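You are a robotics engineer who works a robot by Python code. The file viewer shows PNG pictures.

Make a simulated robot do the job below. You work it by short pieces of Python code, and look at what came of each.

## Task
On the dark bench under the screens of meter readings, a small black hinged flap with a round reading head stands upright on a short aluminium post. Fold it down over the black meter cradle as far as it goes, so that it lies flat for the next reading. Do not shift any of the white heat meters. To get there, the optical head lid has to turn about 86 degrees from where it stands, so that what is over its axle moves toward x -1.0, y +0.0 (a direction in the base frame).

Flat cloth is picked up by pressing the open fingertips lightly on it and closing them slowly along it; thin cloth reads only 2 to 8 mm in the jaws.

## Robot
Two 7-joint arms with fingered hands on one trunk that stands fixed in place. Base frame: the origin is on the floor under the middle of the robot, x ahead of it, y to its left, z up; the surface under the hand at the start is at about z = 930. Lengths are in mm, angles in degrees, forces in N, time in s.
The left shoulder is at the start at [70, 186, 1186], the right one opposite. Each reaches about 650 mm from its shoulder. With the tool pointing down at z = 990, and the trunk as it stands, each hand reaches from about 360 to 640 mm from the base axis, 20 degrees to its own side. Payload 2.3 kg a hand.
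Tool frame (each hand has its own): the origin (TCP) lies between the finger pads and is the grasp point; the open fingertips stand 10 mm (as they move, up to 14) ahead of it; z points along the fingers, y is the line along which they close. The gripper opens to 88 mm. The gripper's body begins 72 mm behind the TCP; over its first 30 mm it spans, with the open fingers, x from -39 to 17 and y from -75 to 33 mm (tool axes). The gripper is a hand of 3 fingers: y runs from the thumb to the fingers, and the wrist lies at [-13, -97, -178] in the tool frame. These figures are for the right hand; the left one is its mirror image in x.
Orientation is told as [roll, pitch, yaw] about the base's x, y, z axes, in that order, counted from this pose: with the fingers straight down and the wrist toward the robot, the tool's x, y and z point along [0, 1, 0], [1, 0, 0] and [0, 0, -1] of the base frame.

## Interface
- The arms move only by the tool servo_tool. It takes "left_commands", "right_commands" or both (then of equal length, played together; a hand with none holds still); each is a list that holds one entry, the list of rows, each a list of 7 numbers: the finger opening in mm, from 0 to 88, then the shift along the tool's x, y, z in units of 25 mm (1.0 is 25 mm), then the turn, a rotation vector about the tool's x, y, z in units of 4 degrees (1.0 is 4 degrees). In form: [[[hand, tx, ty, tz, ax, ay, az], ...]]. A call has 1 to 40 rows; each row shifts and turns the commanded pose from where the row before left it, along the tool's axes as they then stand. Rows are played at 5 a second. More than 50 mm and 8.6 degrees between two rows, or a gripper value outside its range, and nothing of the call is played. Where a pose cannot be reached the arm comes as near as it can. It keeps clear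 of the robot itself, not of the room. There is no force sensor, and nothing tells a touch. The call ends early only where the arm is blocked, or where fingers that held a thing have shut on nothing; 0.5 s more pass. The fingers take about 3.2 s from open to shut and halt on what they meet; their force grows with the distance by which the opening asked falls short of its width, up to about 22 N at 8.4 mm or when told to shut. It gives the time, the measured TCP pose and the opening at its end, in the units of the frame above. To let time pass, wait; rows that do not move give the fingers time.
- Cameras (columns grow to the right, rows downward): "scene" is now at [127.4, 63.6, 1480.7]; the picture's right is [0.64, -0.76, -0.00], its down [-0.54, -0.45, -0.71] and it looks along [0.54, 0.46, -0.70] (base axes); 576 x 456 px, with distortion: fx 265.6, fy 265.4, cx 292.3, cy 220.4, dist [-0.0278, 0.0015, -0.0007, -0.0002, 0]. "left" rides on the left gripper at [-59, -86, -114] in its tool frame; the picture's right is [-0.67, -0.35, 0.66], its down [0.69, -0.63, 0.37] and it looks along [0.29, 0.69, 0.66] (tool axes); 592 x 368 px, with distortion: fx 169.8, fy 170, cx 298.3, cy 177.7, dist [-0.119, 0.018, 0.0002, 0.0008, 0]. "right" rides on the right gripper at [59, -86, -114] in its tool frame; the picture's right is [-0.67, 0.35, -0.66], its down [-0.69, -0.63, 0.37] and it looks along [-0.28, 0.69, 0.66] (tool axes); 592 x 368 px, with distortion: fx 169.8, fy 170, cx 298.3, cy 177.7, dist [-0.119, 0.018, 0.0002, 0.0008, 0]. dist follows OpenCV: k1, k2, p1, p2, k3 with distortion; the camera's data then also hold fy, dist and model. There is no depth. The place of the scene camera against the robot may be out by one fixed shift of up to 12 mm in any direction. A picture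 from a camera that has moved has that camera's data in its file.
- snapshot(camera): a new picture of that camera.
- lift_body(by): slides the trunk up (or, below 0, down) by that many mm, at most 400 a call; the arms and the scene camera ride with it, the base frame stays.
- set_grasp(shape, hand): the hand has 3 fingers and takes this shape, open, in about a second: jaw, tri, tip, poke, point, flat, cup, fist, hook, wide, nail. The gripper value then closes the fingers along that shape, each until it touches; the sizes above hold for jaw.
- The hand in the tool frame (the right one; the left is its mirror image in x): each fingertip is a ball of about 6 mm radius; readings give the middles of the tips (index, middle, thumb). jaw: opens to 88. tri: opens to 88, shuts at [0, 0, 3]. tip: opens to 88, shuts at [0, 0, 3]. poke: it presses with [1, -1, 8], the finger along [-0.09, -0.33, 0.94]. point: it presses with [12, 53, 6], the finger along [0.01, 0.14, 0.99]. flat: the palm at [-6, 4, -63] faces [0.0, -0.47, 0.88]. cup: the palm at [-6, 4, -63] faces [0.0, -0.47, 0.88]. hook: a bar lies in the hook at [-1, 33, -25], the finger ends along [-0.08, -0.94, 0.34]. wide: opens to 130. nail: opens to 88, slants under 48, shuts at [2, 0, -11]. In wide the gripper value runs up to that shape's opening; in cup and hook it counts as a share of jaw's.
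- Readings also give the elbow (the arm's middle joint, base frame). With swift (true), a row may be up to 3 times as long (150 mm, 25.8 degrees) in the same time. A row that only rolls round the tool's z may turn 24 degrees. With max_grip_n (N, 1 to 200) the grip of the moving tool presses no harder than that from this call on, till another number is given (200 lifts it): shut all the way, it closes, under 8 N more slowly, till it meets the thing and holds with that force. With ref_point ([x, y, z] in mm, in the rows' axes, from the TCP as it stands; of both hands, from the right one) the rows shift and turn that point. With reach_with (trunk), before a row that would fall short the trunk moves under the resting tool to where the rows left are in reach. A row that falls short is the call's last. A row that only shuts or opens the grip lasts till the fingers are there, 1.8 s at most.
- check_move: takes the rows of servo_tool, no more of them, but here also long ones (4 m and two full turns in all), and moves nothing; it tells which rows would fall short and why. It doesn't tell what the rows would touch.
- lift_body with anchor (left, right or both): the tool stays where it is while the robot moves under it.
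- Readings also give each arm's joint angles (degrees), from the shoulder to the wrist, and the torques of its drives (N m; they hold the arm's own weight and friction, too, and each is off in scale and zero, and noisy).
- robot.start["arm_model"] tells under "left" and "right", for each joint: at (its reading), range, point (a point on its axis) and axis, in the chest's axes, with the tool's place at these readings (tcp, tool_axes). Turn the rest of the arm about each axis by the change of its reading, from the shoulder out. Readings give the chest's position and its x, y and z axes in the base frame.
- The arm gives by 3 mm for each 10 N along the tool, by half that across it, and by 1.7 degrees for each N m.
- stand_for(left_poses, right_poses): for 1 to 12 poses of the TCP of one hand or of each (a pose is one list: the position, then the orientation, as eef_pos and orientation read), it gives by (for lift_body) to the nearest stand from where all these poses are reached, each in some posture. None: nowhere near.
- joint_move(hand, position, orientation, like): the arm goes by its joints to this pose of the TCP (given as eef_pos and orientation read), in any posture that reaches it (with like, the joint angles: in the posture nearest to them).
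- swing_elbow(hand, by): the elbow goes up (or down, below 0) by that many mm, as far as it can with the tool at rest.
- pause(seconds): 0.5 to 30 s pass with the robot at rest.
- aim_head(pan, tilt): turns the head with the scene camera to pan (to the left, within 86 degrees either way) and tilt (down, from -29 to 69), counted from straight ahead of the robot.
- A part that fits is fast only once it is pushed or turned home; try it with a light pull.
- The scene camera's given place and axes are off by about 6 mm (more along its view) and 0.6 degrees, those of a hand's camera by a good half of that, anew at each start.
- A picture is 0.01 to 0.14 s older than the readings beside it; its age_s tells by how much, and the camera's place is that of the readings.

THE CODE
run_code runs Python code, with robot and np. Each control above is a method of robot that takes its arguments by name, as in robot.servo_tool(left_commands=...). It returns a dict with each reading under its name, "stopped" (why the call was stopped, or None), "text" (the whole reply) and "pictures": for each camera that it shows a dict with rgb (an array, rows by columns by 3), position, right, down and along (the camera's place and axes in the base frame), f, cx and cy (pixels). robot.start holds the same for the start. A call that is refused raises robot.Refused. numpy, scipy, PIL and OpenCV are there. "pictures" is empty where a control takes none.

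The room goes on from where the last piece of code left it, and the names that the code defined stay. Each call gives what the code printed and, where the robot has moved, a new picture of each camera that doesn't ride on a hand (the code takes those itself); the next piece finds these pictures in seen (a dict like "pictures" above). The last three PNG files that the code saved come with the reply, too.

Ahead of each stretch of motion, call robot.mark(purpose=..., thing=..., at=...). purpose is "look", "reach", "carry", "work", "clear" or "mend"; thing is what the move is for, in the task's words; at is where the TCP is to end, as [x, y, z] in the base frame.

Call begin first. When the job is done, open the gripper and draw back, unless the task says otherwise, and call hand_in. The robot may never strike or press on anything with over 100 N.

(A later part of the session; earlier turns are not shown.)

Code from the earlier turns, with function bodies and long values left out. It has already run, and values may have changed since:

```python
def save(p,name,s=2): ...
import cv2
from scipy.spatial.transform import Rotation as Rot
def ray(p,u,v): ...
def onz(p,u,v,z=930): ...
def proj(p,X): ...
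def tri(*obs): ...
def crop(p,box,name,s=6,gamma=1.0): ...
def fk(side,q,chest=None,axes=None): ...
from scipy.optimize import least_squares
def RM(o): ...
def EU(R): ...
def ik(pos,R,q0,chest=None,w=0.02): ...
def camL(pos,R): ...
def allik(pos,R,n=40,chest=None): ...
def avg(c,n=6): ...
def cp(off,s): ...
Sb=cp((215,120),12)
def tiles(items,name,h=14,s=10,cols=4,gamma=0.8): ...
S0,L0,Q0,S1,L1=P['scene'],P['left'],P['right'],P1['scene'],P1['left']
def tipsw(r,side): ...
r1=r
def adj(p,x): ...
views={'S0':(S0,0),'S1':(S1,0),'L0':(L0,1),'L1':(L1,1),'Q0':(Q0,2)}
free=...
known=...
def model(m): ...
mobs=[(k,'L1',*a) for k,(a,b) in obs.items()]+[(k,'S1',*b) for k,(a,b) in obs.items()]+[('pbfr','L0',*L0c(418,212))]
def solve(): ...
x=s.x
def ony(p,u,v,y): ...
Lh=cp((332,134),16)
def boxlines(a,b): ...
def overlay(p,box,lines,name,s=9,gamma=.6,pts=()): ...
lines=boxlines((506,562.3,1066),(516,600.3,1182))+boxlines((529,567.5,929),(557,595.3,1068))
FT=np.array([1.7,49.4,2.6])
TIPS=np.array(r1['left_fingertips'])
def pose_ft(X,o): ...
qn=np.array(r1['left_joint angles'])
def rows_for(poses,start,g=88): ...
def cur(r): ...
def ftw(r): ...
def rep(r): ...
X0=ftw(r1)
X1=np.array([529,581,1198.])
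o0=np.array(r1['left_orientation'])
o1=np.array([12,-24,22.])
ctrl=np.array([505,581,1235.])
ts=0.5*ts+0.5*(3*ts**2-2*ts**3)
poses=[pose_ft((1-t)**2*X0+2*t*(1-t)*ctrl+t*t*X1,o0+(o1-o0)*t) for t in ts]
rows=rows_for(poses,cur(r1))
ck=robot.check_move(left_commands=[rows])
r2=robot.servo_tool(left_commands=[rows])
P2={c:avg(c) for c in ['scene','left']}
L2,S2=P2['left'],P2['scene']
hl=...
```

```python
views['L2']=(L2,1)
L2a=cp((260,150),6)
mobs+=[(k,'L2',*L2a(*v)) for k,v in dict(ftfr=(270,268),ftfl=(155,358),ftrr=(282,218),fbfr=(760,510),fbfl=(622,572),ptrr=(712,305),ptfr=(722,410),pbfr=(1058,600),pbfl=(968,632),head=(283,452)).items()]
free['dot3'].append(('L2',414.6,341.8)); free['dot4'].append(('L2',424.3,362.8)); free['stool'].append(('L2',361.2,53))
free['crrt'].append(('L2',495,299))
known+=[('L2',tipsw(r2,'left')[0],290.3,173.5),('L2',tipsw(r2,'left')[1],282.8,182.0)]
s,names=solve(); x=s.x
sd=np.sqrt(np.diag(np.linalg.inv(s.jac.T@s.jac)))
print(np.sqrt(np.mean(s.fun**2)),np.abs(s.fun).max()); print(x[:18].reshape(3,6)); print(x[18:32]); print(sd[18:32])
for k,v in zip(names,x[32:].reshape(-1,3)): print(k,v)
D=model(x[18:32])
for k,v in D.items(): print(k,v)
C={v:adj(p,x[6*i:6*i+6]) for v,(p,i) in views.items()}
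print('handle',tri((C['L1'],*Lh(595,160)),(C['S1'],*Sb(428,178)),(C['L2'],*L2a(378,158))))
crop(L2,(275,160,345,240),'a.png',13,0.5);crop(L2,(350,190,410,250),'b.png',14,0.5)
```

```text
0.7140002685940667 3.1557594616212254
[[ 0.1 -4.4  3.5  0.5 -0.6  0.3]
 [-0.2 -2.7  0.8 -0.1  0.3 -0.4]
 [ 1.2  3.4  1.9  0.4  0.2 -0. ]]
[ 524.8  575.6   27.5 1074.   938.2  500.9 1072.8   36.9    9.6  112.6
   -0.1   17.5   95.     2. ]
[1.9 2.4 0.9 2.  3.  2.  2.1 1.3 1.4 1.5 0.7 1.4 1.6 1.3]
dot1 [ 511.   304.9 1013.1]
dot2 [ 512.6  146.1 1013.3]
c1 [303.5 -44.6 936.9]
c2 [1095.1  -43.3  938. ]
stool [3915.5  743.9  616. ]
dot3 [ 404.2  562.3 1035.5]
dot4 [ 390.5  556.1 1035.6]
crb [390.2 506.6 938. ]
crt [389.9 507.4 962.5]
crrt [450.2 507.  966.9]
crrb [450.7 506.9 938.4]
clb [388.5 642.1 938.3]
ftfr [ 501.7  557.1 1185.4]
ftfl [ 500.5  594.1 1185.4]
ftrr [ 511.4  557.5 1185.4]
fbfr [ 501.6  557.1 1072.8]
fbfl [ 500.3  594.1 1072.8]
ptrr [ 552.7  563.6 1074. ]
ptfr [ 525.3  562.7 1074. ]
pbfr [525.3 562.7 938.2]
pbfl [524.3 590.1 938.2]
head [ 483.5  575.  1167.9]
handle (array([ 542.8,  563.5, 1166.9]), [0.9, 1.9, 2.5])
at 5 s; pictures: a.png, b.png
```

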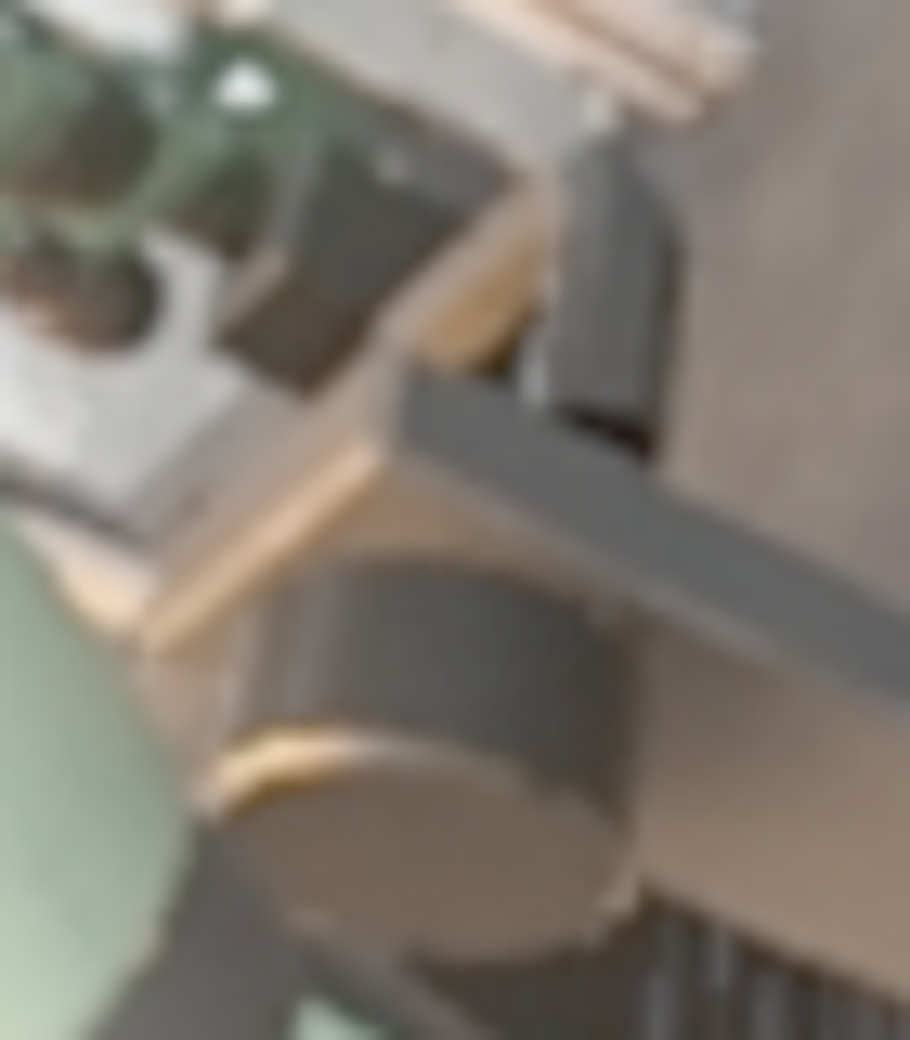

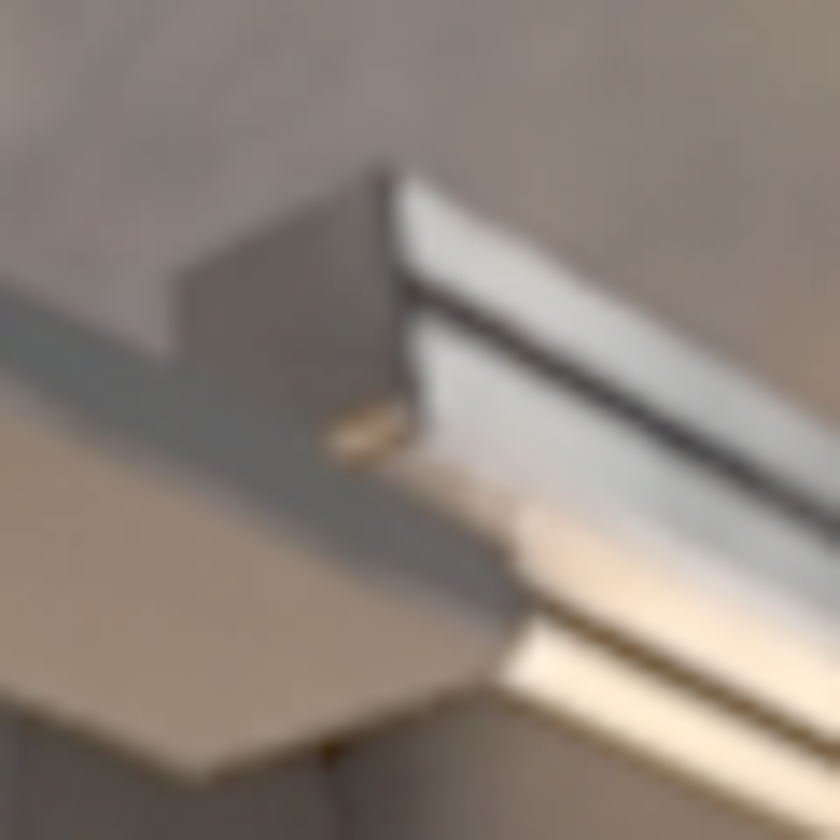

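```python
def solve2(ref='L2'):
    names=list(free); vs=[v for v in views if v!=ref]; n0=32+3*len(names)
    x0=np.r_[x[:n0],np.zeros(6*len(vs))]
    def cams(x):
        e={v:x[n0+6*i:n0+6*i+6] for i,v in enumerate(vs)}; e[ref]=np.zeros(6)
        return {v:adj(p,x[6*i:6*i+6]+e[v]) for v,(p,i) in views.items()}
    def f(x):
        C=cams(x)
        res=[x[:6]/[8,8,10,.6,.6,.6],x[6:12]/[3,3,4,.35,.35,.35],x[12:18]/[3,3,4,.35,.35,.35],[x[31]/1.5,(x[22]-930)/4],x[n0:]/np.tile([1.5,1.5,1.5,.25,.25,.25],len(vs))]
        D=model(x[18:32]); X=dict(zip(names,x[32:n0].reshape(-1,3)))
        for k,v,a,b in mobs: res.append((proj(C[v],D[k])[0]-[a,b])/0.8)
        for k in names:
            for v,a,b in free[k]: res.append((proj(C[v],X[k])[0]-[a,b])/(0.3 if 'dot' in k else 0.7))
        for v,Xk,a,b in known:
            if v!='L1': res.append((proj(C[v],Xk)[0]-[a,b])/(0.7 if v==ref else 1.5))
        res.append([(X[k][2]-x[22])/2 for k in('c1','c2','crb','crrb','clb')])
        return np.concatenate(res)
    s=least_squares(f,x0,loss='soft_l1',x_scale='jac')
    return s,cams(s.x)
s2,C=solve2(); xx=s2.x
sd=np.sqrt(np.diag(np.linalg.inv(s2.jac.T@s2.jac)))
print(np.sqrt(np.mean(s2.fun**2)),np.abs(s2.fun).max()); print(xx[:18].reshape(3,6)); print(xx[18:32]); print(sd[18:32]); print(xx[-30:].reshape(-1,6))
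D=model(xx[18:32])
for k,v in D.items(): print(k,v)
for k,v in zip(names,xx[32:].reshape(-1,3)): print(k,v)
L2h=cp((275,160),13)
print('handle',tri((C['L1'],*Lh(595,160)),(C['S1'],*Sb(428,178)),(C['L2'],*L2h(610,215))))
print('leg',[ony(C['L2'],*L2h(605,400),y) for y in (562,566)])
```

```text
0.5045563791212465 1.98018837226563
[[-2.  -5.5 -0.5  0.2 -0.4  0.3]
 [ 0.8 -2.8  0.5 -0.   0.2 -0.4]
 [ 0.6  3.   0.5  0.1  0.3 -0.2]]
[ 527.5  578.2   28.  1069.6  931.4  503.2 1068.1   37.8   10.   115.2
   -0.1   17.8   97.3    1.5]
[2.5 2.6 1.  2.1 2.9 2.3 2.3 1.3 1.2 1.5 0.7 1.2 1.6 1.2]
[[-0.1 -0.5  0.4  0.  -0.1  0.1]
 [ 0.   0.3 -0.4  0.   0.  -0. ]
 [ 0.3  0.7 -0.1 -0.1  0.1  0.1]
 [-1.5  2.3 -0.8  0.   0.1  0.1]
 [ 0.2  0.6  0.1  0.1  0.1 -0.1]]
ftfr [ 503.9  559.4 1183.3]
ftfl [ 502.9  597.1 1183.3]
ftrr [ 513.9  559.6 1183.3]
fbfr [ 503.7  559.4 1068.1]
fbfl [ 502.7  597.1 1068.1]
ptrr [ 555.8  565.6 1069.6]
ptfr [ 527.8  564.9 1069.6]
pbfr [527.8 564.9 931.4]
pbfl [527.1 592.9 931.4]
head [ 485.5  577.8 1165.4]
dot1 [ 509.7  303.7 1012.1]
dot2 [ 511.7  144.5 1011.9]
c1 [302.2 -48.9 931.4]
c2 [1104.9  -48.8  931.4]
stool [3888.2  732.6  617.2]
dot3 [ 404.5  564.9 1029.7]
dot4 [ 390.4  558.4 1029.9]
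crb [389.6 508.  931.5]
crt [388.8 508.3 957.9]
crrt [451.3 507.9 960.7]
crrb [451.3 508.1 931.8]
clb [388.6 645.6 931.6]
handle (array([ 543.4,  564.3, 1165.6]), [0.5, 1.0, 1.3])
leg [array([ 520.5,  562. , 1164. ]), array([ 524.1,  566. , 1161.6])]
at 5 s; pictures: none, as the robot has not moved
```

```python
H=np.array([508.4,578.5,1068.]); oA=np.array([12,-24,22.]); oB=np.array([9,-24,12.])
def arc(th,s_=109.,n_=12.,H_=None):
    H_=H if H_ is None else H_; t=np.radians(th)
    return H_+s_*np.array([-np.sin(t),0,np.cos(t)])+n_*np.array([np.cos(t),0,np.sin(t)])
def ori(th): return oA+(oB-oA)*np.clip(th/90,0,1)
poses=[pose_ft((529,579,1190),oA),pose_ft((528,578.5,1181),oA),pose_ft((524,578.5,1177.5),oA)]+[pose_ft(arc(t),ori(t)) for t in (2,7,13,19,25,31,37,43,48)]
rows=rows_for(poses,cur(r2))
ck=robot.check_move(left_commands=[rows]); print(ck['text'])
if 'every row is in reach' in ck['text']:
    robot.mark(purpose='work',thing='optical head flap',at=poses[-1][0].tolist())
    r3=robot.servo_tool(left_commands=[rows]); rep(r3); print(arc(48))
    P3={c:avg(c) for c in ['scene','left']}; L3,S3=P3['left'],P3['scene']
    base=boxlines((503.4,559.4,1068),(513.4,597.2,1183.3))+[(np.array(a,float),np.array(b,float)) for a,b in[((513.4,564,1165),(543.4,564,1165)),((543.4,564,1165),(543.4,593,1165)),((513.4,593,1165),(543.4,593,1165))]]
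    post=boxlines((527.5,565,931),(555.5,593,1069.6))
    def flap(th,H_=None):
        H_=H if H_ is None else H_; R=Rot.from_euler('y',-th,degrees=True).as_matrix()
        return [(H_+R@(a-H_),H_+R@(b-H_)) for a,b in base]
    save(L3,'left.png')
    overlay(adj(L3,xx[6:12]),(260,70,460,270),flap(48)+post,'a.png',5,pts=tipsw(r3,'left'))
    overlay(adj(S3,xx[:6]),(180,110,280,225),flap(48)+post,'b.png',9,pts=tipsw(r3,'left'))
```

```text
every row is in reach
left fingertips at the last pose, as now bent (base frame): [[437.0, 572.0, 1148.0], [433.0, 585.0, 1150.0], [348.0, 550.0, 1110.0]]
None 8.0 [390.6, 564.2, 1132.0] [10.3, -24.2, 16.8] ft [ 433.4  580.3 1150.4]
[[-5.0, 48.8, 1.5], [10.2, 49.6, 3.3], [0.2, -49.8, 0.8]] [156.3, 32.1, -56.7, 83.8, -87.3, 33.6, 61.2] [2.53, -4.88, 0.04, -3.13, 0.27, 0.02, -0.03] [152.7, 326.4, 1351.4] [4.2, 3.3, 1186.7]
[ 435.4  578.5 1149.9]
at 8 s; pictures: scene, left.png, a.png, b.png
```

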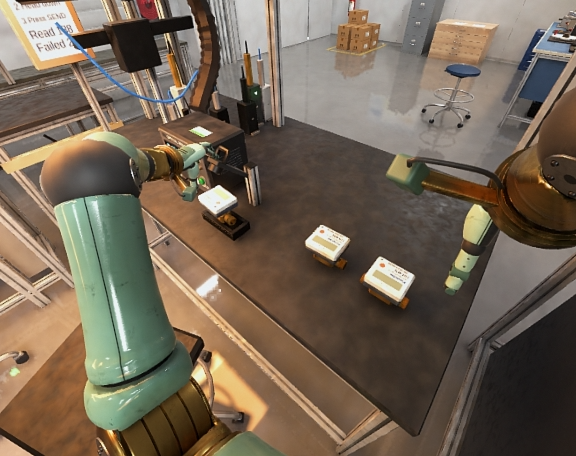

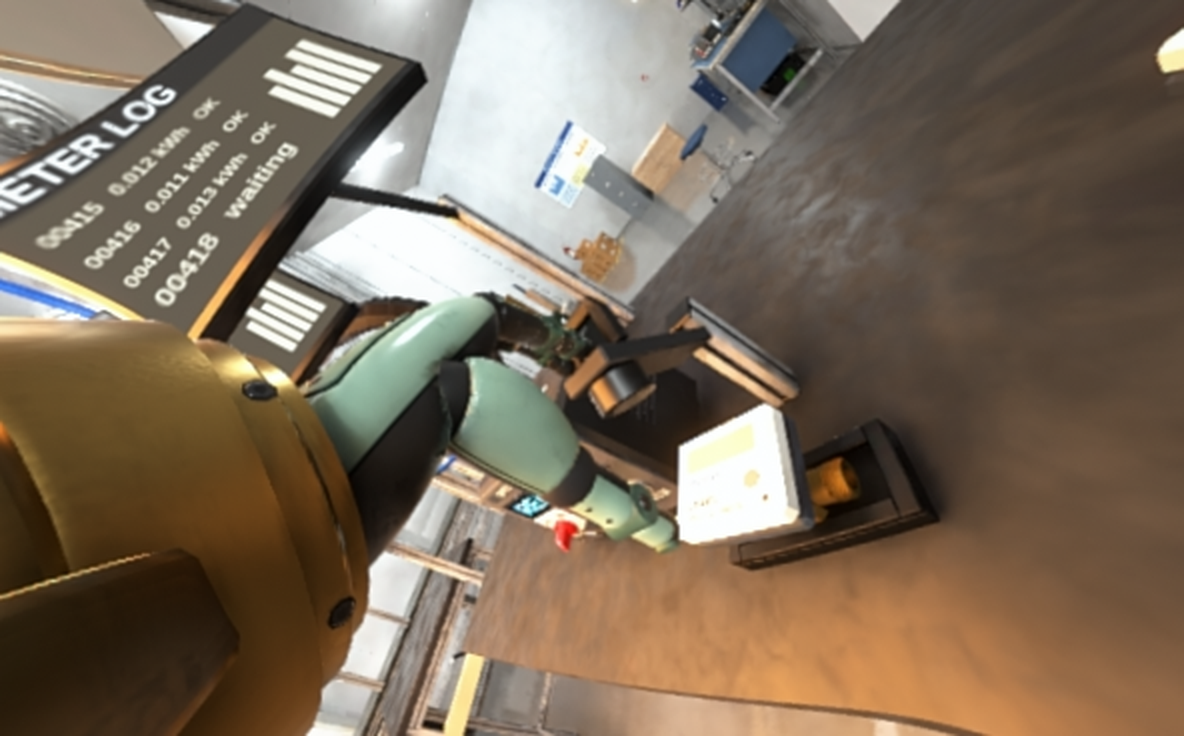

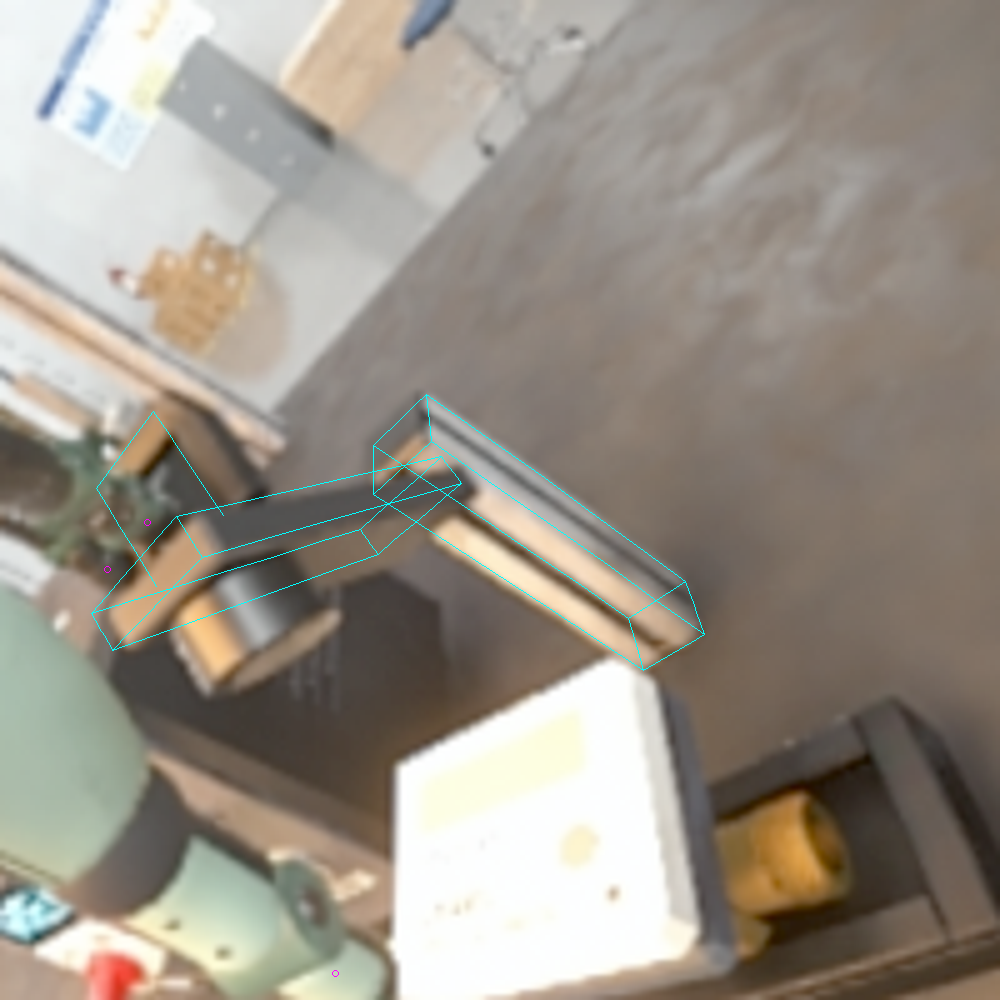

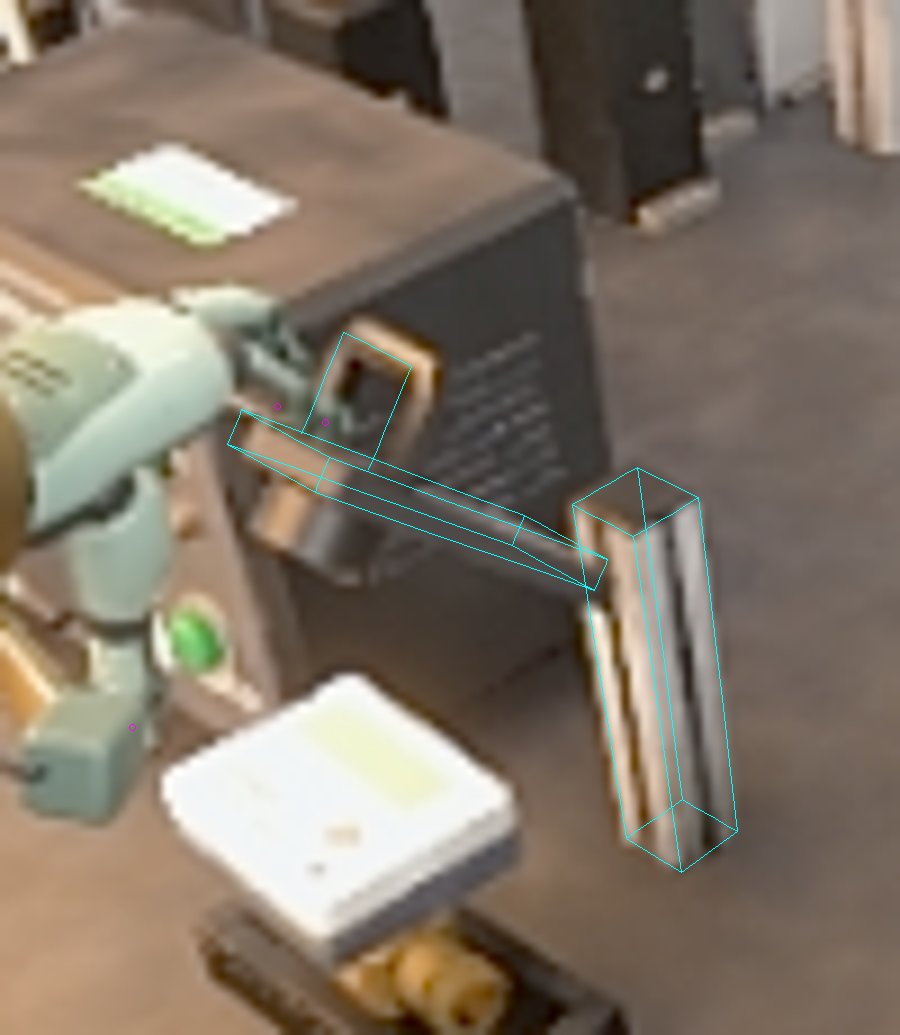

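```python
crop(L3,(275,140,365,215),'a.png',12,0.5); crop(S3,(200,138,262,185),'b.png',16,0.5)
L3a=cp((260,70),5); S3b=cp((180,110),9)
cL,cS=adj(L3,xx[6:12]),adj(S3,xx[:6])
D['ftrl']=D['ftfl']+D['ftrr']-D['ftfr']; D['fbrr']=D['fbfr']+D['ftrr']-D['ftfr']; D['hc']=np.array([543.4,564.3,1165.6])
ob3=[(cL,k,L3a(*v)) for k,v in dict(ftfr=(222,553),ftrr=(195,513),ftfl=(125,650),ftrl=(105,617),fbfr=(478,495),head=(283,653),hc=(177,410)).items()]+[(cS,k,S3b(*v)) for k,v in dict(ftfr=(330,495),ftrr=(345,462),ftfl=(238,450),fbfr=(600,603),hc=(428,366)).items()]
def f(v):
    Hh=np.array([v[0],0,v[1]]); R=Rot.from_euler('y',-v[2],degrees=True).as_matrix()
    return np.concatenate([proj(c,Hh+R@(D[k]-Hh)+[0,v[3],0])[0]-uv for c,k,uv in ob3]+[[v[3]/1.0]])
s3=least_squares(f,[508,1068,48,0]); print(s3.x,s3.fun)
print(proj(cL,[[404.5,564.9,1029.7],[390.4,558.4,1029.9]]),L3a(580,846),L3a(613,892))
Hh=np.array([s3.x[0],0,s3.x[1]])
for th in(s3.x[2],86,90):
    R=Rot.from_euler('y',-th,degrees=True).as_matrix(); print(th,{k:(Hh+R@(D[k]-Hh)).round(1).tolist() for k in('ftrr','fbrr','head','hc')})
R=Rot.from_euler('y',s3.x[2],degrees=True).as_matrix(); print('tips in upright frame',[Hh+R@(t-Hh) for t in tipsw(r3,'left')[:2]])
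```

```text
[ 516.7 1065.1   46.    -0.3] [-0.4 -0.1 -0.1  0.1  1.4 -0.3  1.2 -0.9  0.  -0.6 -2.5  0.1 -0.6  0.8
 -0.1  0.4 -0.1  0.2  0.3  0.4 -0.1  0.5 -0.4  1.3 -0.3]
[[376.1 238.3]
 [382.7 247.9]] (375.6, 238.8) (382.2, 248.0)
46.01330320015277 {'ftrr': [429.7, 559.6, 1145.2], 'fbrr': [512.5, 559.6, 1065.0], 'head': [422.9, 577.8, 1112.3], 'hc': [463.0, 564.3, 1154.1]}
86 {'ftrr': [398.6, 559.6, 1070.6], 'fbrr': [513.6, 559.6, 1062.4], 'head': [414.5, 577.8, 1041.0], 'hc': [418.3, 564.3, 1098.8]}
90 {'ftrr': [398.5, 559.6, 1062.3], 'fbrr': [513.8, 559.6, 1062.2], 'head': [416.4, 577.8, 1034.0], 'hc': [416.2, 564.3, 1091.9]}
tips in upright frame [array([ 521.2,  572.9, 1182.4]), array([ 519.2,  587.6, 1186.1])]
at 8 s; pictures: a.png, b.png
```

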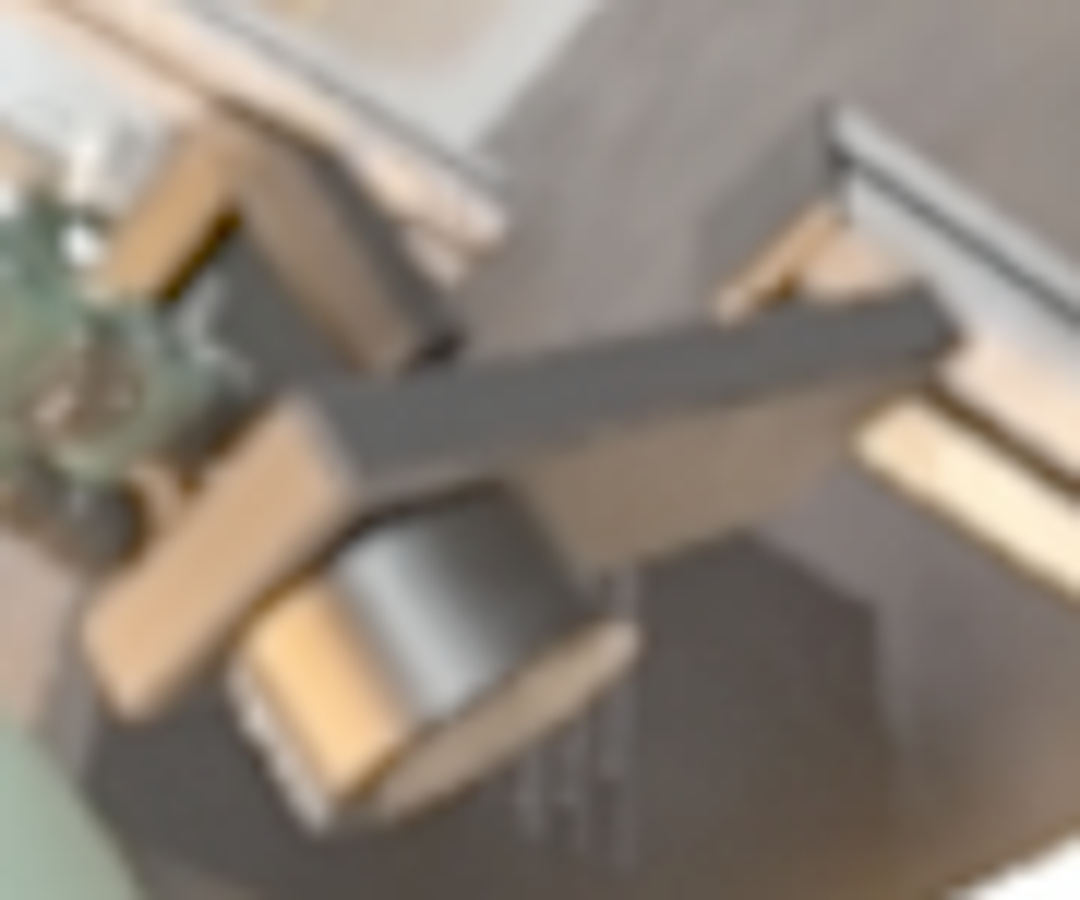

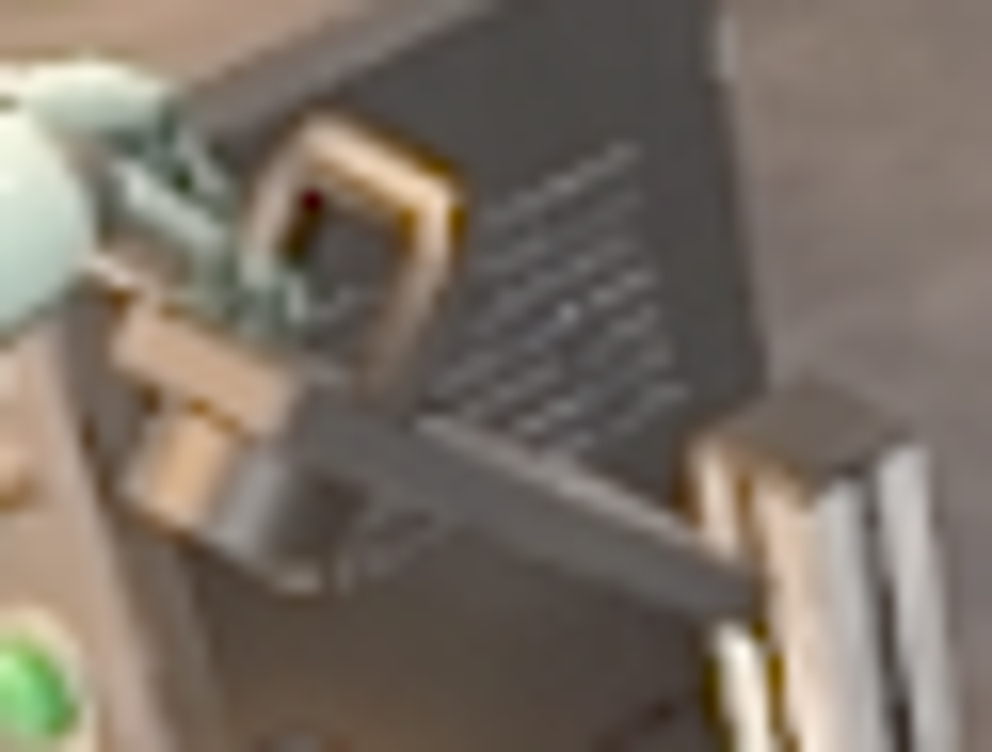

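```python
H2=np.array([516.4,578.3,1065.3])
plan=[(49,117),(54,114.5),(60,113),(66,112.5),(72,112.5),(78,112.5),(83,112.5),(86.5,112.5),(89,112.5),(90.7,112.5)]
poses=[pose_ft(arc(t,s_,3.2,H2),ori(t)) for t,s_ in plan]
rows=rows_for(poses,cur(r3))
ck=robot.check_move(left_commands=[rows]); print(ck['text'])
if 'every row is in reach' in ck['text']:
    robot.mark(purpose='work',thing='optical head flap',at=poses[-1][0].tolist())
    r4=robot.servo_tool(left_commands=[rows]); rep(r4); print(arc(90.7,112.5,3.2,H2))
    P4={c:avg(c) for c in ['scene','left']}; L4,S4=P4['left'],P4['scene']
    crop(L4,(255,95,405,235),'c.png',7,0.55)
    overlay(adj(L4,xx[6:12]),(255,95,405,235),flap(90,H2)+post,'a.png',7,pts=tipsw(r4,'left'))
    overlay(adj(S4,xx[:6]),(180,140,280,235),flap(90,H2)+post,'b.png',10,pts=tipsw(r4,'left'))
```

```text
every row is in reach
left fingertips at the last pose, as now bent (base frame): [[406.0, 570.0, 1065.0], [402.0, 585.0, 1067.0], [315.0, 556.0, 1027.0]]
None 10.5 [360.8, 565.6, 1047.2] [9.2, -24.0, 11.6] ft [ 404.8  577.2 1065.6]
[[-4.7, 49.4, 1.4], [9.2, 48.7, 2.7], [0.2, -49.8, 0.8]] [151.1, 44.6, -58.2, 86.0, -77.7, 45.1, 40.8] [1.82, -5.08, -0.13, -2.5, 0.07, -0.09, 0.03] [151.8, 362.2, 1309.1] [4.1, 3.5, 1186.7]
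[ 403.9  578.3 1067.1]
at 10 s; pictures: scene, c.png, a.png, b.png
```

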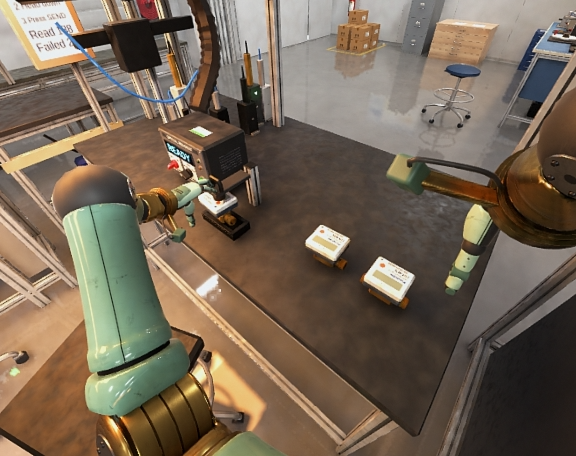

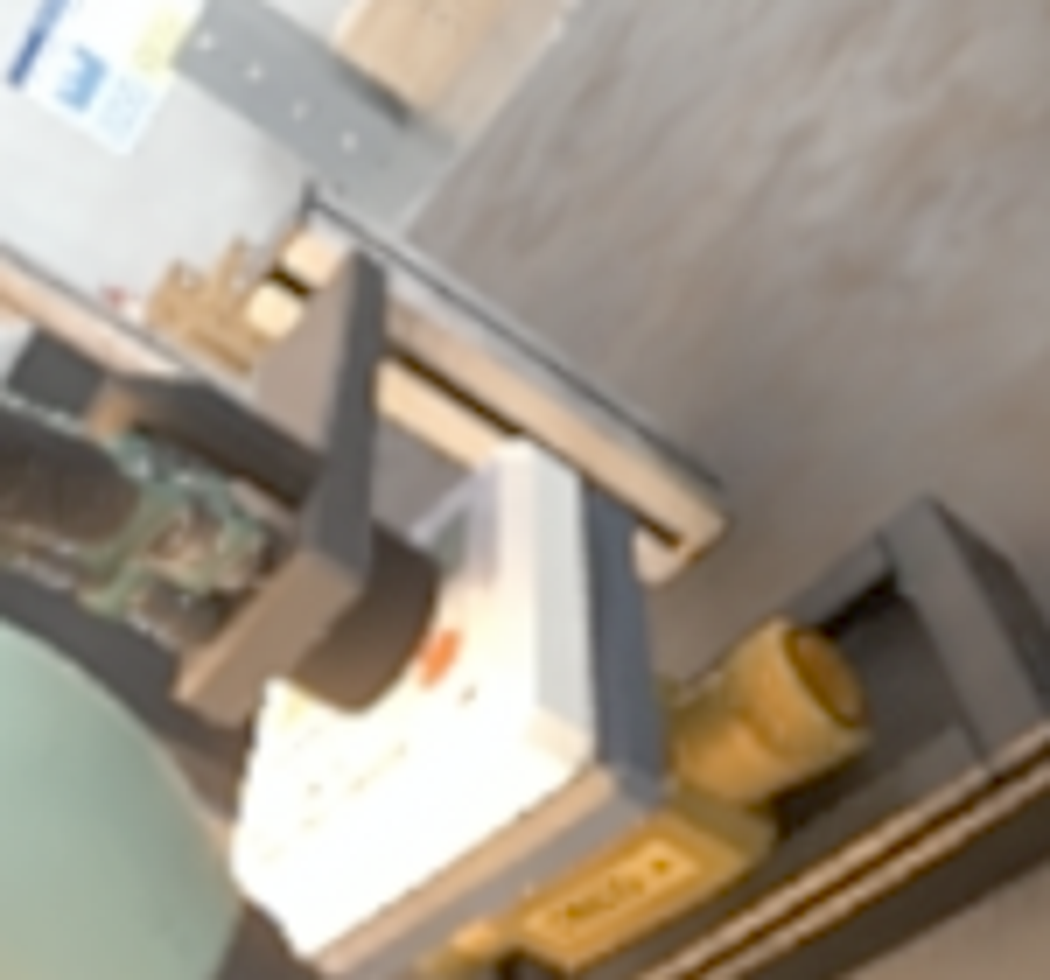

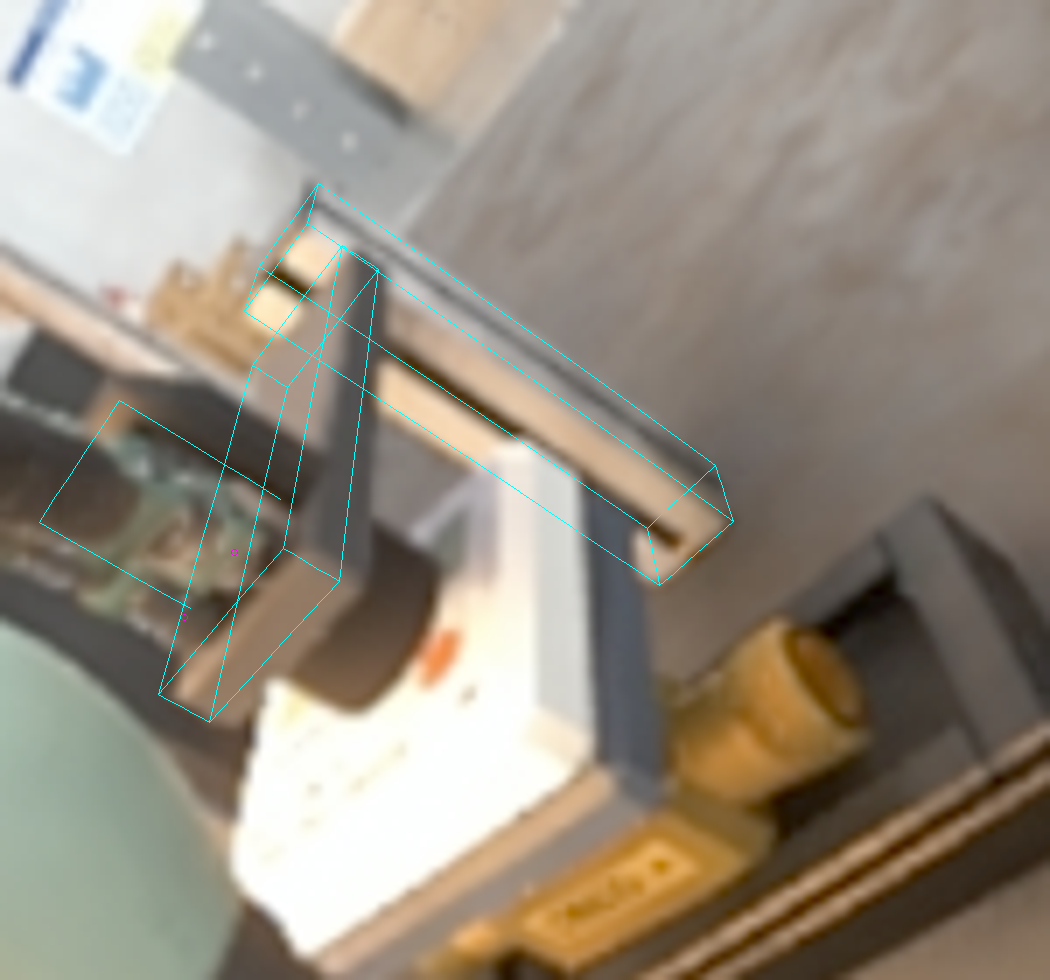

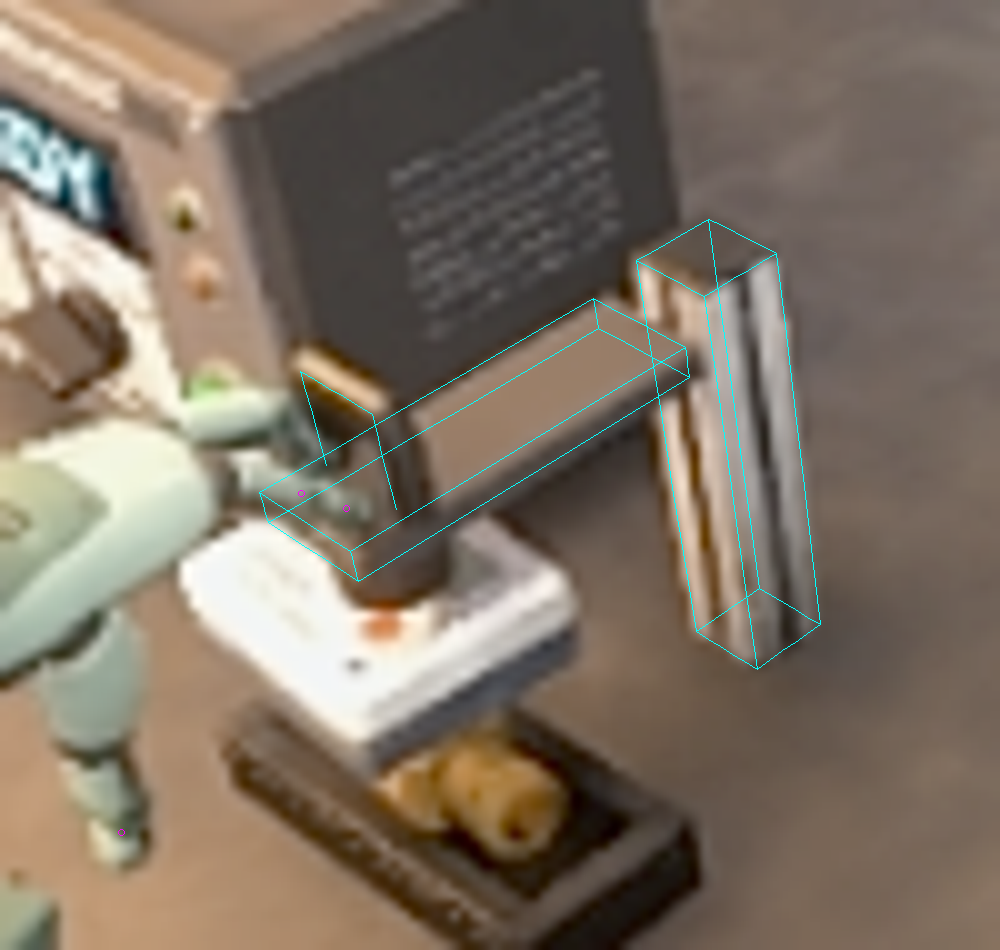

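```python
L4a=cp((255,95),7); cL=adj(L4,xx[6:12])
D['fbrl']=D['fbfl']+D['ftrr']-D['ftfr']
ob4=[(cL,k,L4a(*v)) for k,v in dict(ftfr=(362,585),ftrr=(303,547),ftfl=(228,730),ftrl=(173,695),fbfr=(387,270),fbrr=(355,248)).items()]
def fit_angle(ob):
    def f(v):
        R=Rot.from_euler('y',-v[0],degrees=True).as_matrix()
        return np.concatenate([proj(c,H2+R@(D[k]-H2)+v[1:])[0]-uv for c,k,uv in ob]+[v[1:]/3])
    s=least_squares(f,[90,0,0,0]); return s.x,s.fun
print(fit_angle(ob4))
for k,v in dict(ftrr=(303,547),fbrr=(355,248),ftfr=(362,585),fbfr=(387,270)).items(): print(k,ony(cL,*L4a(*v),558.5))
print('meter dots',proj(cL,[[404.5,564.9,1029.7],[390.4,558.4,1029.9]]),L4a(438,660),L4a(469,695))
print('head rim',[ony(cL,*L4a(*v),y) for v,y in(((438,590),563),((355,712),585))])
for rr in (robot.start,r1,r2,r3,r4): print(rr['left_joint angles'],rr['left_joint torques'])
```

```text
(array([90.2, -0.3, -1.6, -2.2]), array([-0.8, -0.3, -0.5,  0.5,  0.4, -0.5,  0.8,  0.6,  0.3, -0.1, -0.4,
       -0.3, -0.1, -0.5, -0.7]))
ftrr [ 400.   558.5 1059.6]
fbrr [ 514.4  558.5 1059.4]
ftfr [ 399.4  558.5 1048.8]
fbfr [ 514.4  558.5 1050.5]
meter dots [[317.1 187.2]
 [320.6 192.3]] (317.14285714285717, 188.85714285714286) (321.57142857142856, 193.85714285714286)
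head rim [array([ 416.6,  563. , 1031.3]), array([ 404.6,  585. , 1031.8])]
[155.8, -12.7, -89.9, 95.9, -118.5, 93.1, 96.0] [2.82, -1.69, -1.46, -2.83, 0.51, 0.0, 0.02]
[162.4, 15.3, -60.8, 100.3, -56.4, 27.9, 54.6] [2.58, -5.34, -0.37, -4.02, 0.23, 0.45, 0.02]
[132.2, 23.0, -58.8, 54.0, -100.7, 33.3, 109.6] [5.63, -4.5, -1.29, -3.51, 0.42, -0.27, 0.05]
[156.3, 32.1, -56.7, 83.8, -87.3, 33.6, 61.2] [2.53, -4.88, 0.04, -3.13, 0.27, 0.02, -0.03]
[151.1, 44.6, -58.2, 86.0, -77.7, 45.1, 40.8] [1.82, -5.08, -0.13, -2.5, 0.07, -0.09, 0.03]
at 10 s; pictures: none, as the robot has not moved
```

```python
p4,R4=cur(r4)
poses=[(p4+[0,0,-1.0],R4),(p4+[0,0,-2.0],R4)]
robot.mark(purpose='work',thing='optical head flap',at=poses[-1][0].tolist())
r5=robot.servo_tool(left_commands=[rows_for(poses,cur(r4))]); rep(r5)
P5={c:avg(c) for c in ['scene','left']}; L5,S5=P5['left'],P5['scene']
crop(L5,(255,95,405,235),'c.png',7,0.55)
def track(a,b,pts,w=9):
    g=lambda p:cv2.cvtColor(p['rgb'],cv2.COLOR_RGB2GRAY)
    q,_,_=cv2.calcOpticalFlowPyrLK(g(a),g(b),np.float32(pts)[:,None],None,winSize=(w,w),maxLevel=1); return q[:,0]
pts=[L4a(362,585),L4a(355,712),L4a(438,660),L4a(469,695),L4a(355,248),L4a(310,190)]
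q=track(L4,L5,pts); c5=adj(L5,xx[6:12])
for n,a,b,y in zip(['flap tip','head','dot','dot2','flap root','post'],pts,q,[558.5,585,565,558.5,558.5,565]): print(n,ony(c5,*b,y)-ony(cL,*a,y))
pts=[(218,181),(211,175),(218,202.5),(237,199),(257,165)]
print((track(S4,S5,pts)-pts).round(2).tolist())
```

```text
None 11.1 [359.8, 566.9, 1045.3] [9.1, -24.0, 11.6] ft [ 404.3  579.1 1064. ]
[[-4.7, 49.4, 1.4], [10.2, 49.9, 2.8], [0.2, -49.8, 0.8]] [151.0, 44.9, -58.1, 85.7, -77.6, 45.2, 40.7] [1.32, -4.6, -0.37, -1.88, -0.07, -0.15, -0.05] [151.6, 363.6, 1309.6] [3.8, 3.1, 1186.7]
flap tip [1.2 0.  0.9]
head [0.9 0.  1.2]
dot [1.4 0.  0.8]
dot2 [1.2 0.  0.8]
flap root [1.5 0.  1. ]
post [1.5 0.  1. ]
[[-0.05, 0.02], [-0.07, 0.01], [-0.05, 0.0], [0.04, -0.01], [-0.05, 0.05]]
at 11 s; pictures: scene, c.png
```

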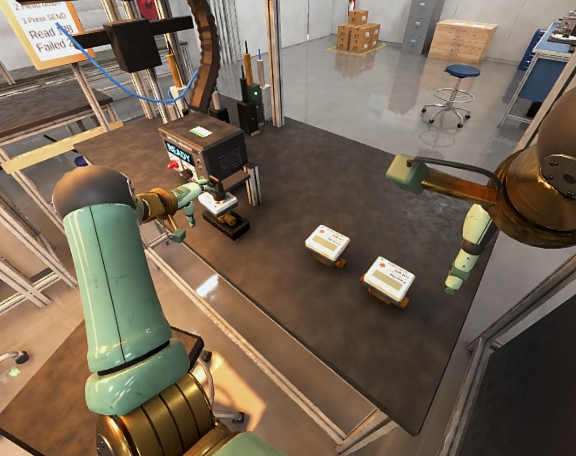

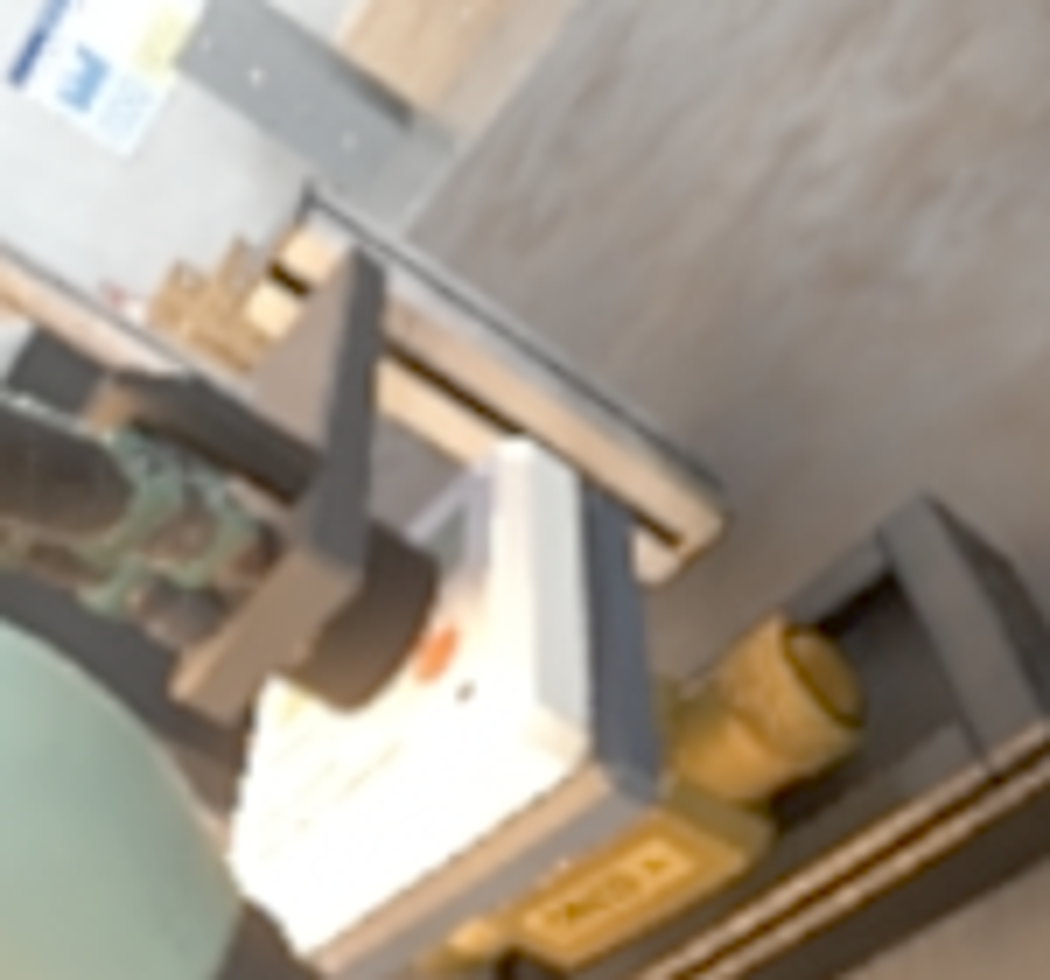

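```python
p5,R5=cur(r5)
poses=[(p5+np.array(d),R5) for d in [(-3,0,5),(-11,-1,17),(-25,-3,36),(-42,-6,58),(-58,-9,78),(-68,-10,90)]]
rows=rows_for(poses,cur(r5))
ck=robot.check_move(left_commands=[rows]); print(ck['text'])
if 'every row is in reach' in ck['text']:
    robot.mark(purpose='clear',thing='optical head flap',at=poses[-1][0].tolist())
    r6=robot.servo_tool(left_commands=[rows]); rep(r6)
    P6={c:avg(c) for c in ['scene','left']}; L6,S6=P6['left'],P6['scene']
    fl=[(a+[-.3,-1,-1.7],b+[-.3,-1,-1.7]) for a,b in flap(90,H2)]
    overlay(adj(L6,xx[6:12]),(320,110,470,260),fl+post,'a.png',7)
    crop(S6,(180,140,280,245),'b.png',9,.6)
    pts=[(218,181),(211,175),(218,202.5),(237,199),(257,165),(321,231),(381,264)]
    print((track(S5,S6,pts)-pts).round(2).tolist())
    pts=[(199,198),(215,214),(237,199),(257,165),(321,231),(381,264)]
    print((track(S1,S6,pts)-pts).round(2).tolist())
```

```text
every row is in reach
left fingertips at the last pose, as now bent (base frame): [[339.0, 561.0, 1154.0], [335.0, 575.0, 1155.0], [248.0, 547.0, 1115.0]]
None 12.8 [291.2, 556.5, 1136.1] [9.0, -23.7, 11.6] ft [ 335.9  568.4 1154.3]
[[-5.6, 49.2, 1.8], [10.2, 49.9, 2.8], [0.2, -49.8, 0.8]] [151.5, 28.3, -84.9, 94.7, -80.8, 69.6, 55.0] [1.93, -5.41, -0.98, -3.14, 0.72, 0.18, -0.01] [163.1, 313.2, 1353.2] [4.1, 3.7, 1187.0]
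[[0.02, 0.09], [0.05, 0.05], [0.09, 0.02], [0.12, 0.05], [0.13, 0.11], [0.19, 0.17], [0.13, 0.2]]
[[0.24, 0.31], [0.18, 0.11], [-0.34, 0.38], [0.17, 0.12], [0.13, 0.18], [-0.07, 0.08]]
at 13 s; pictures: scene, a.png, b.png
```

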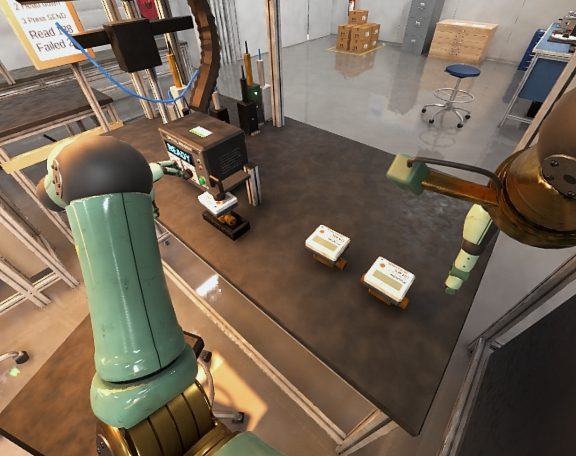

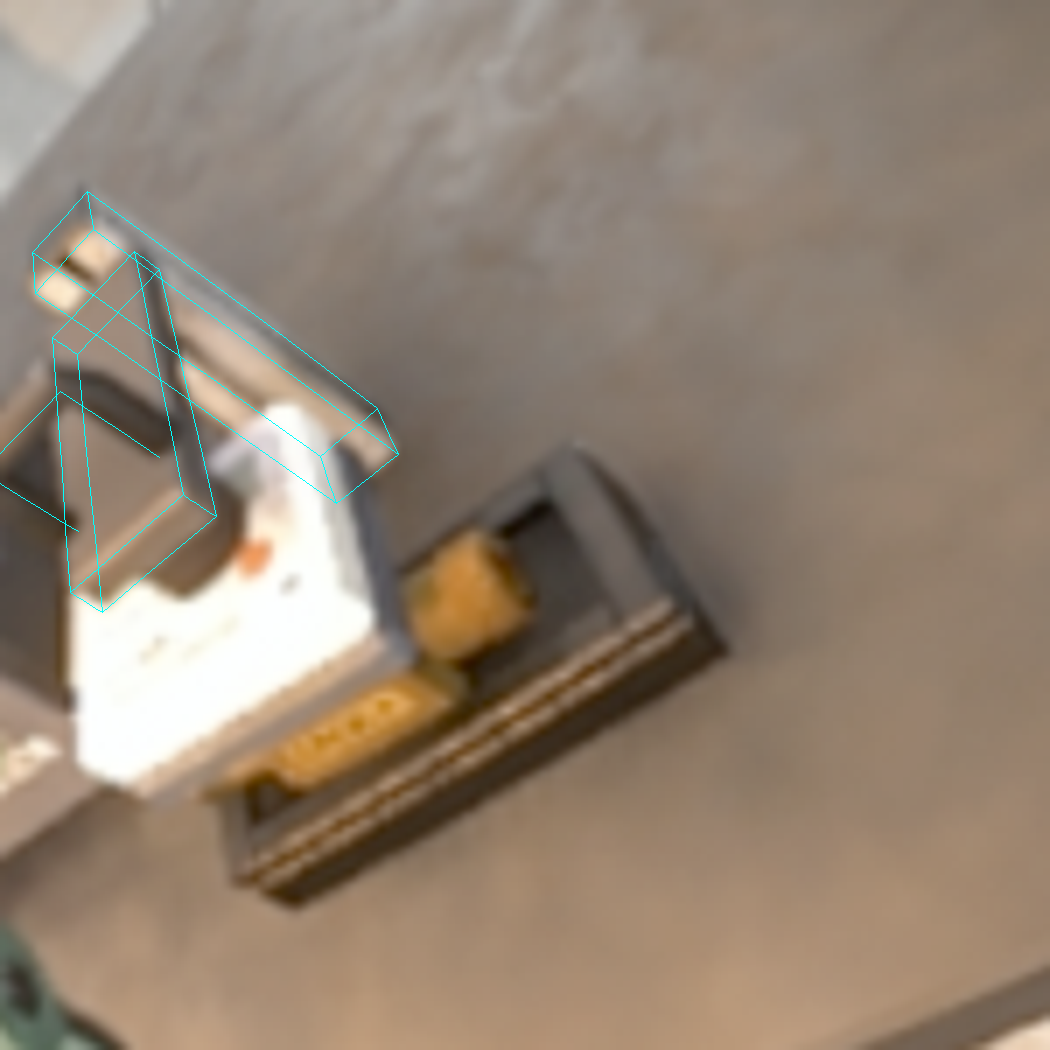

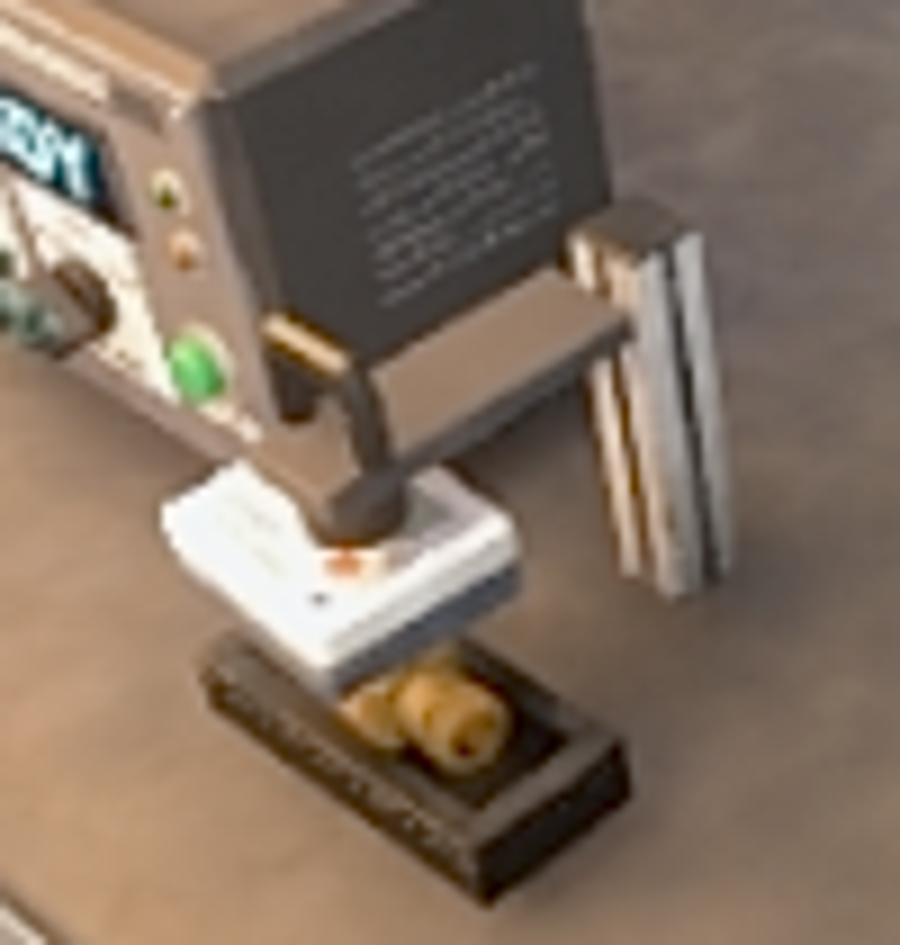

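Request:
hand_in()

```text
Handed in.
```

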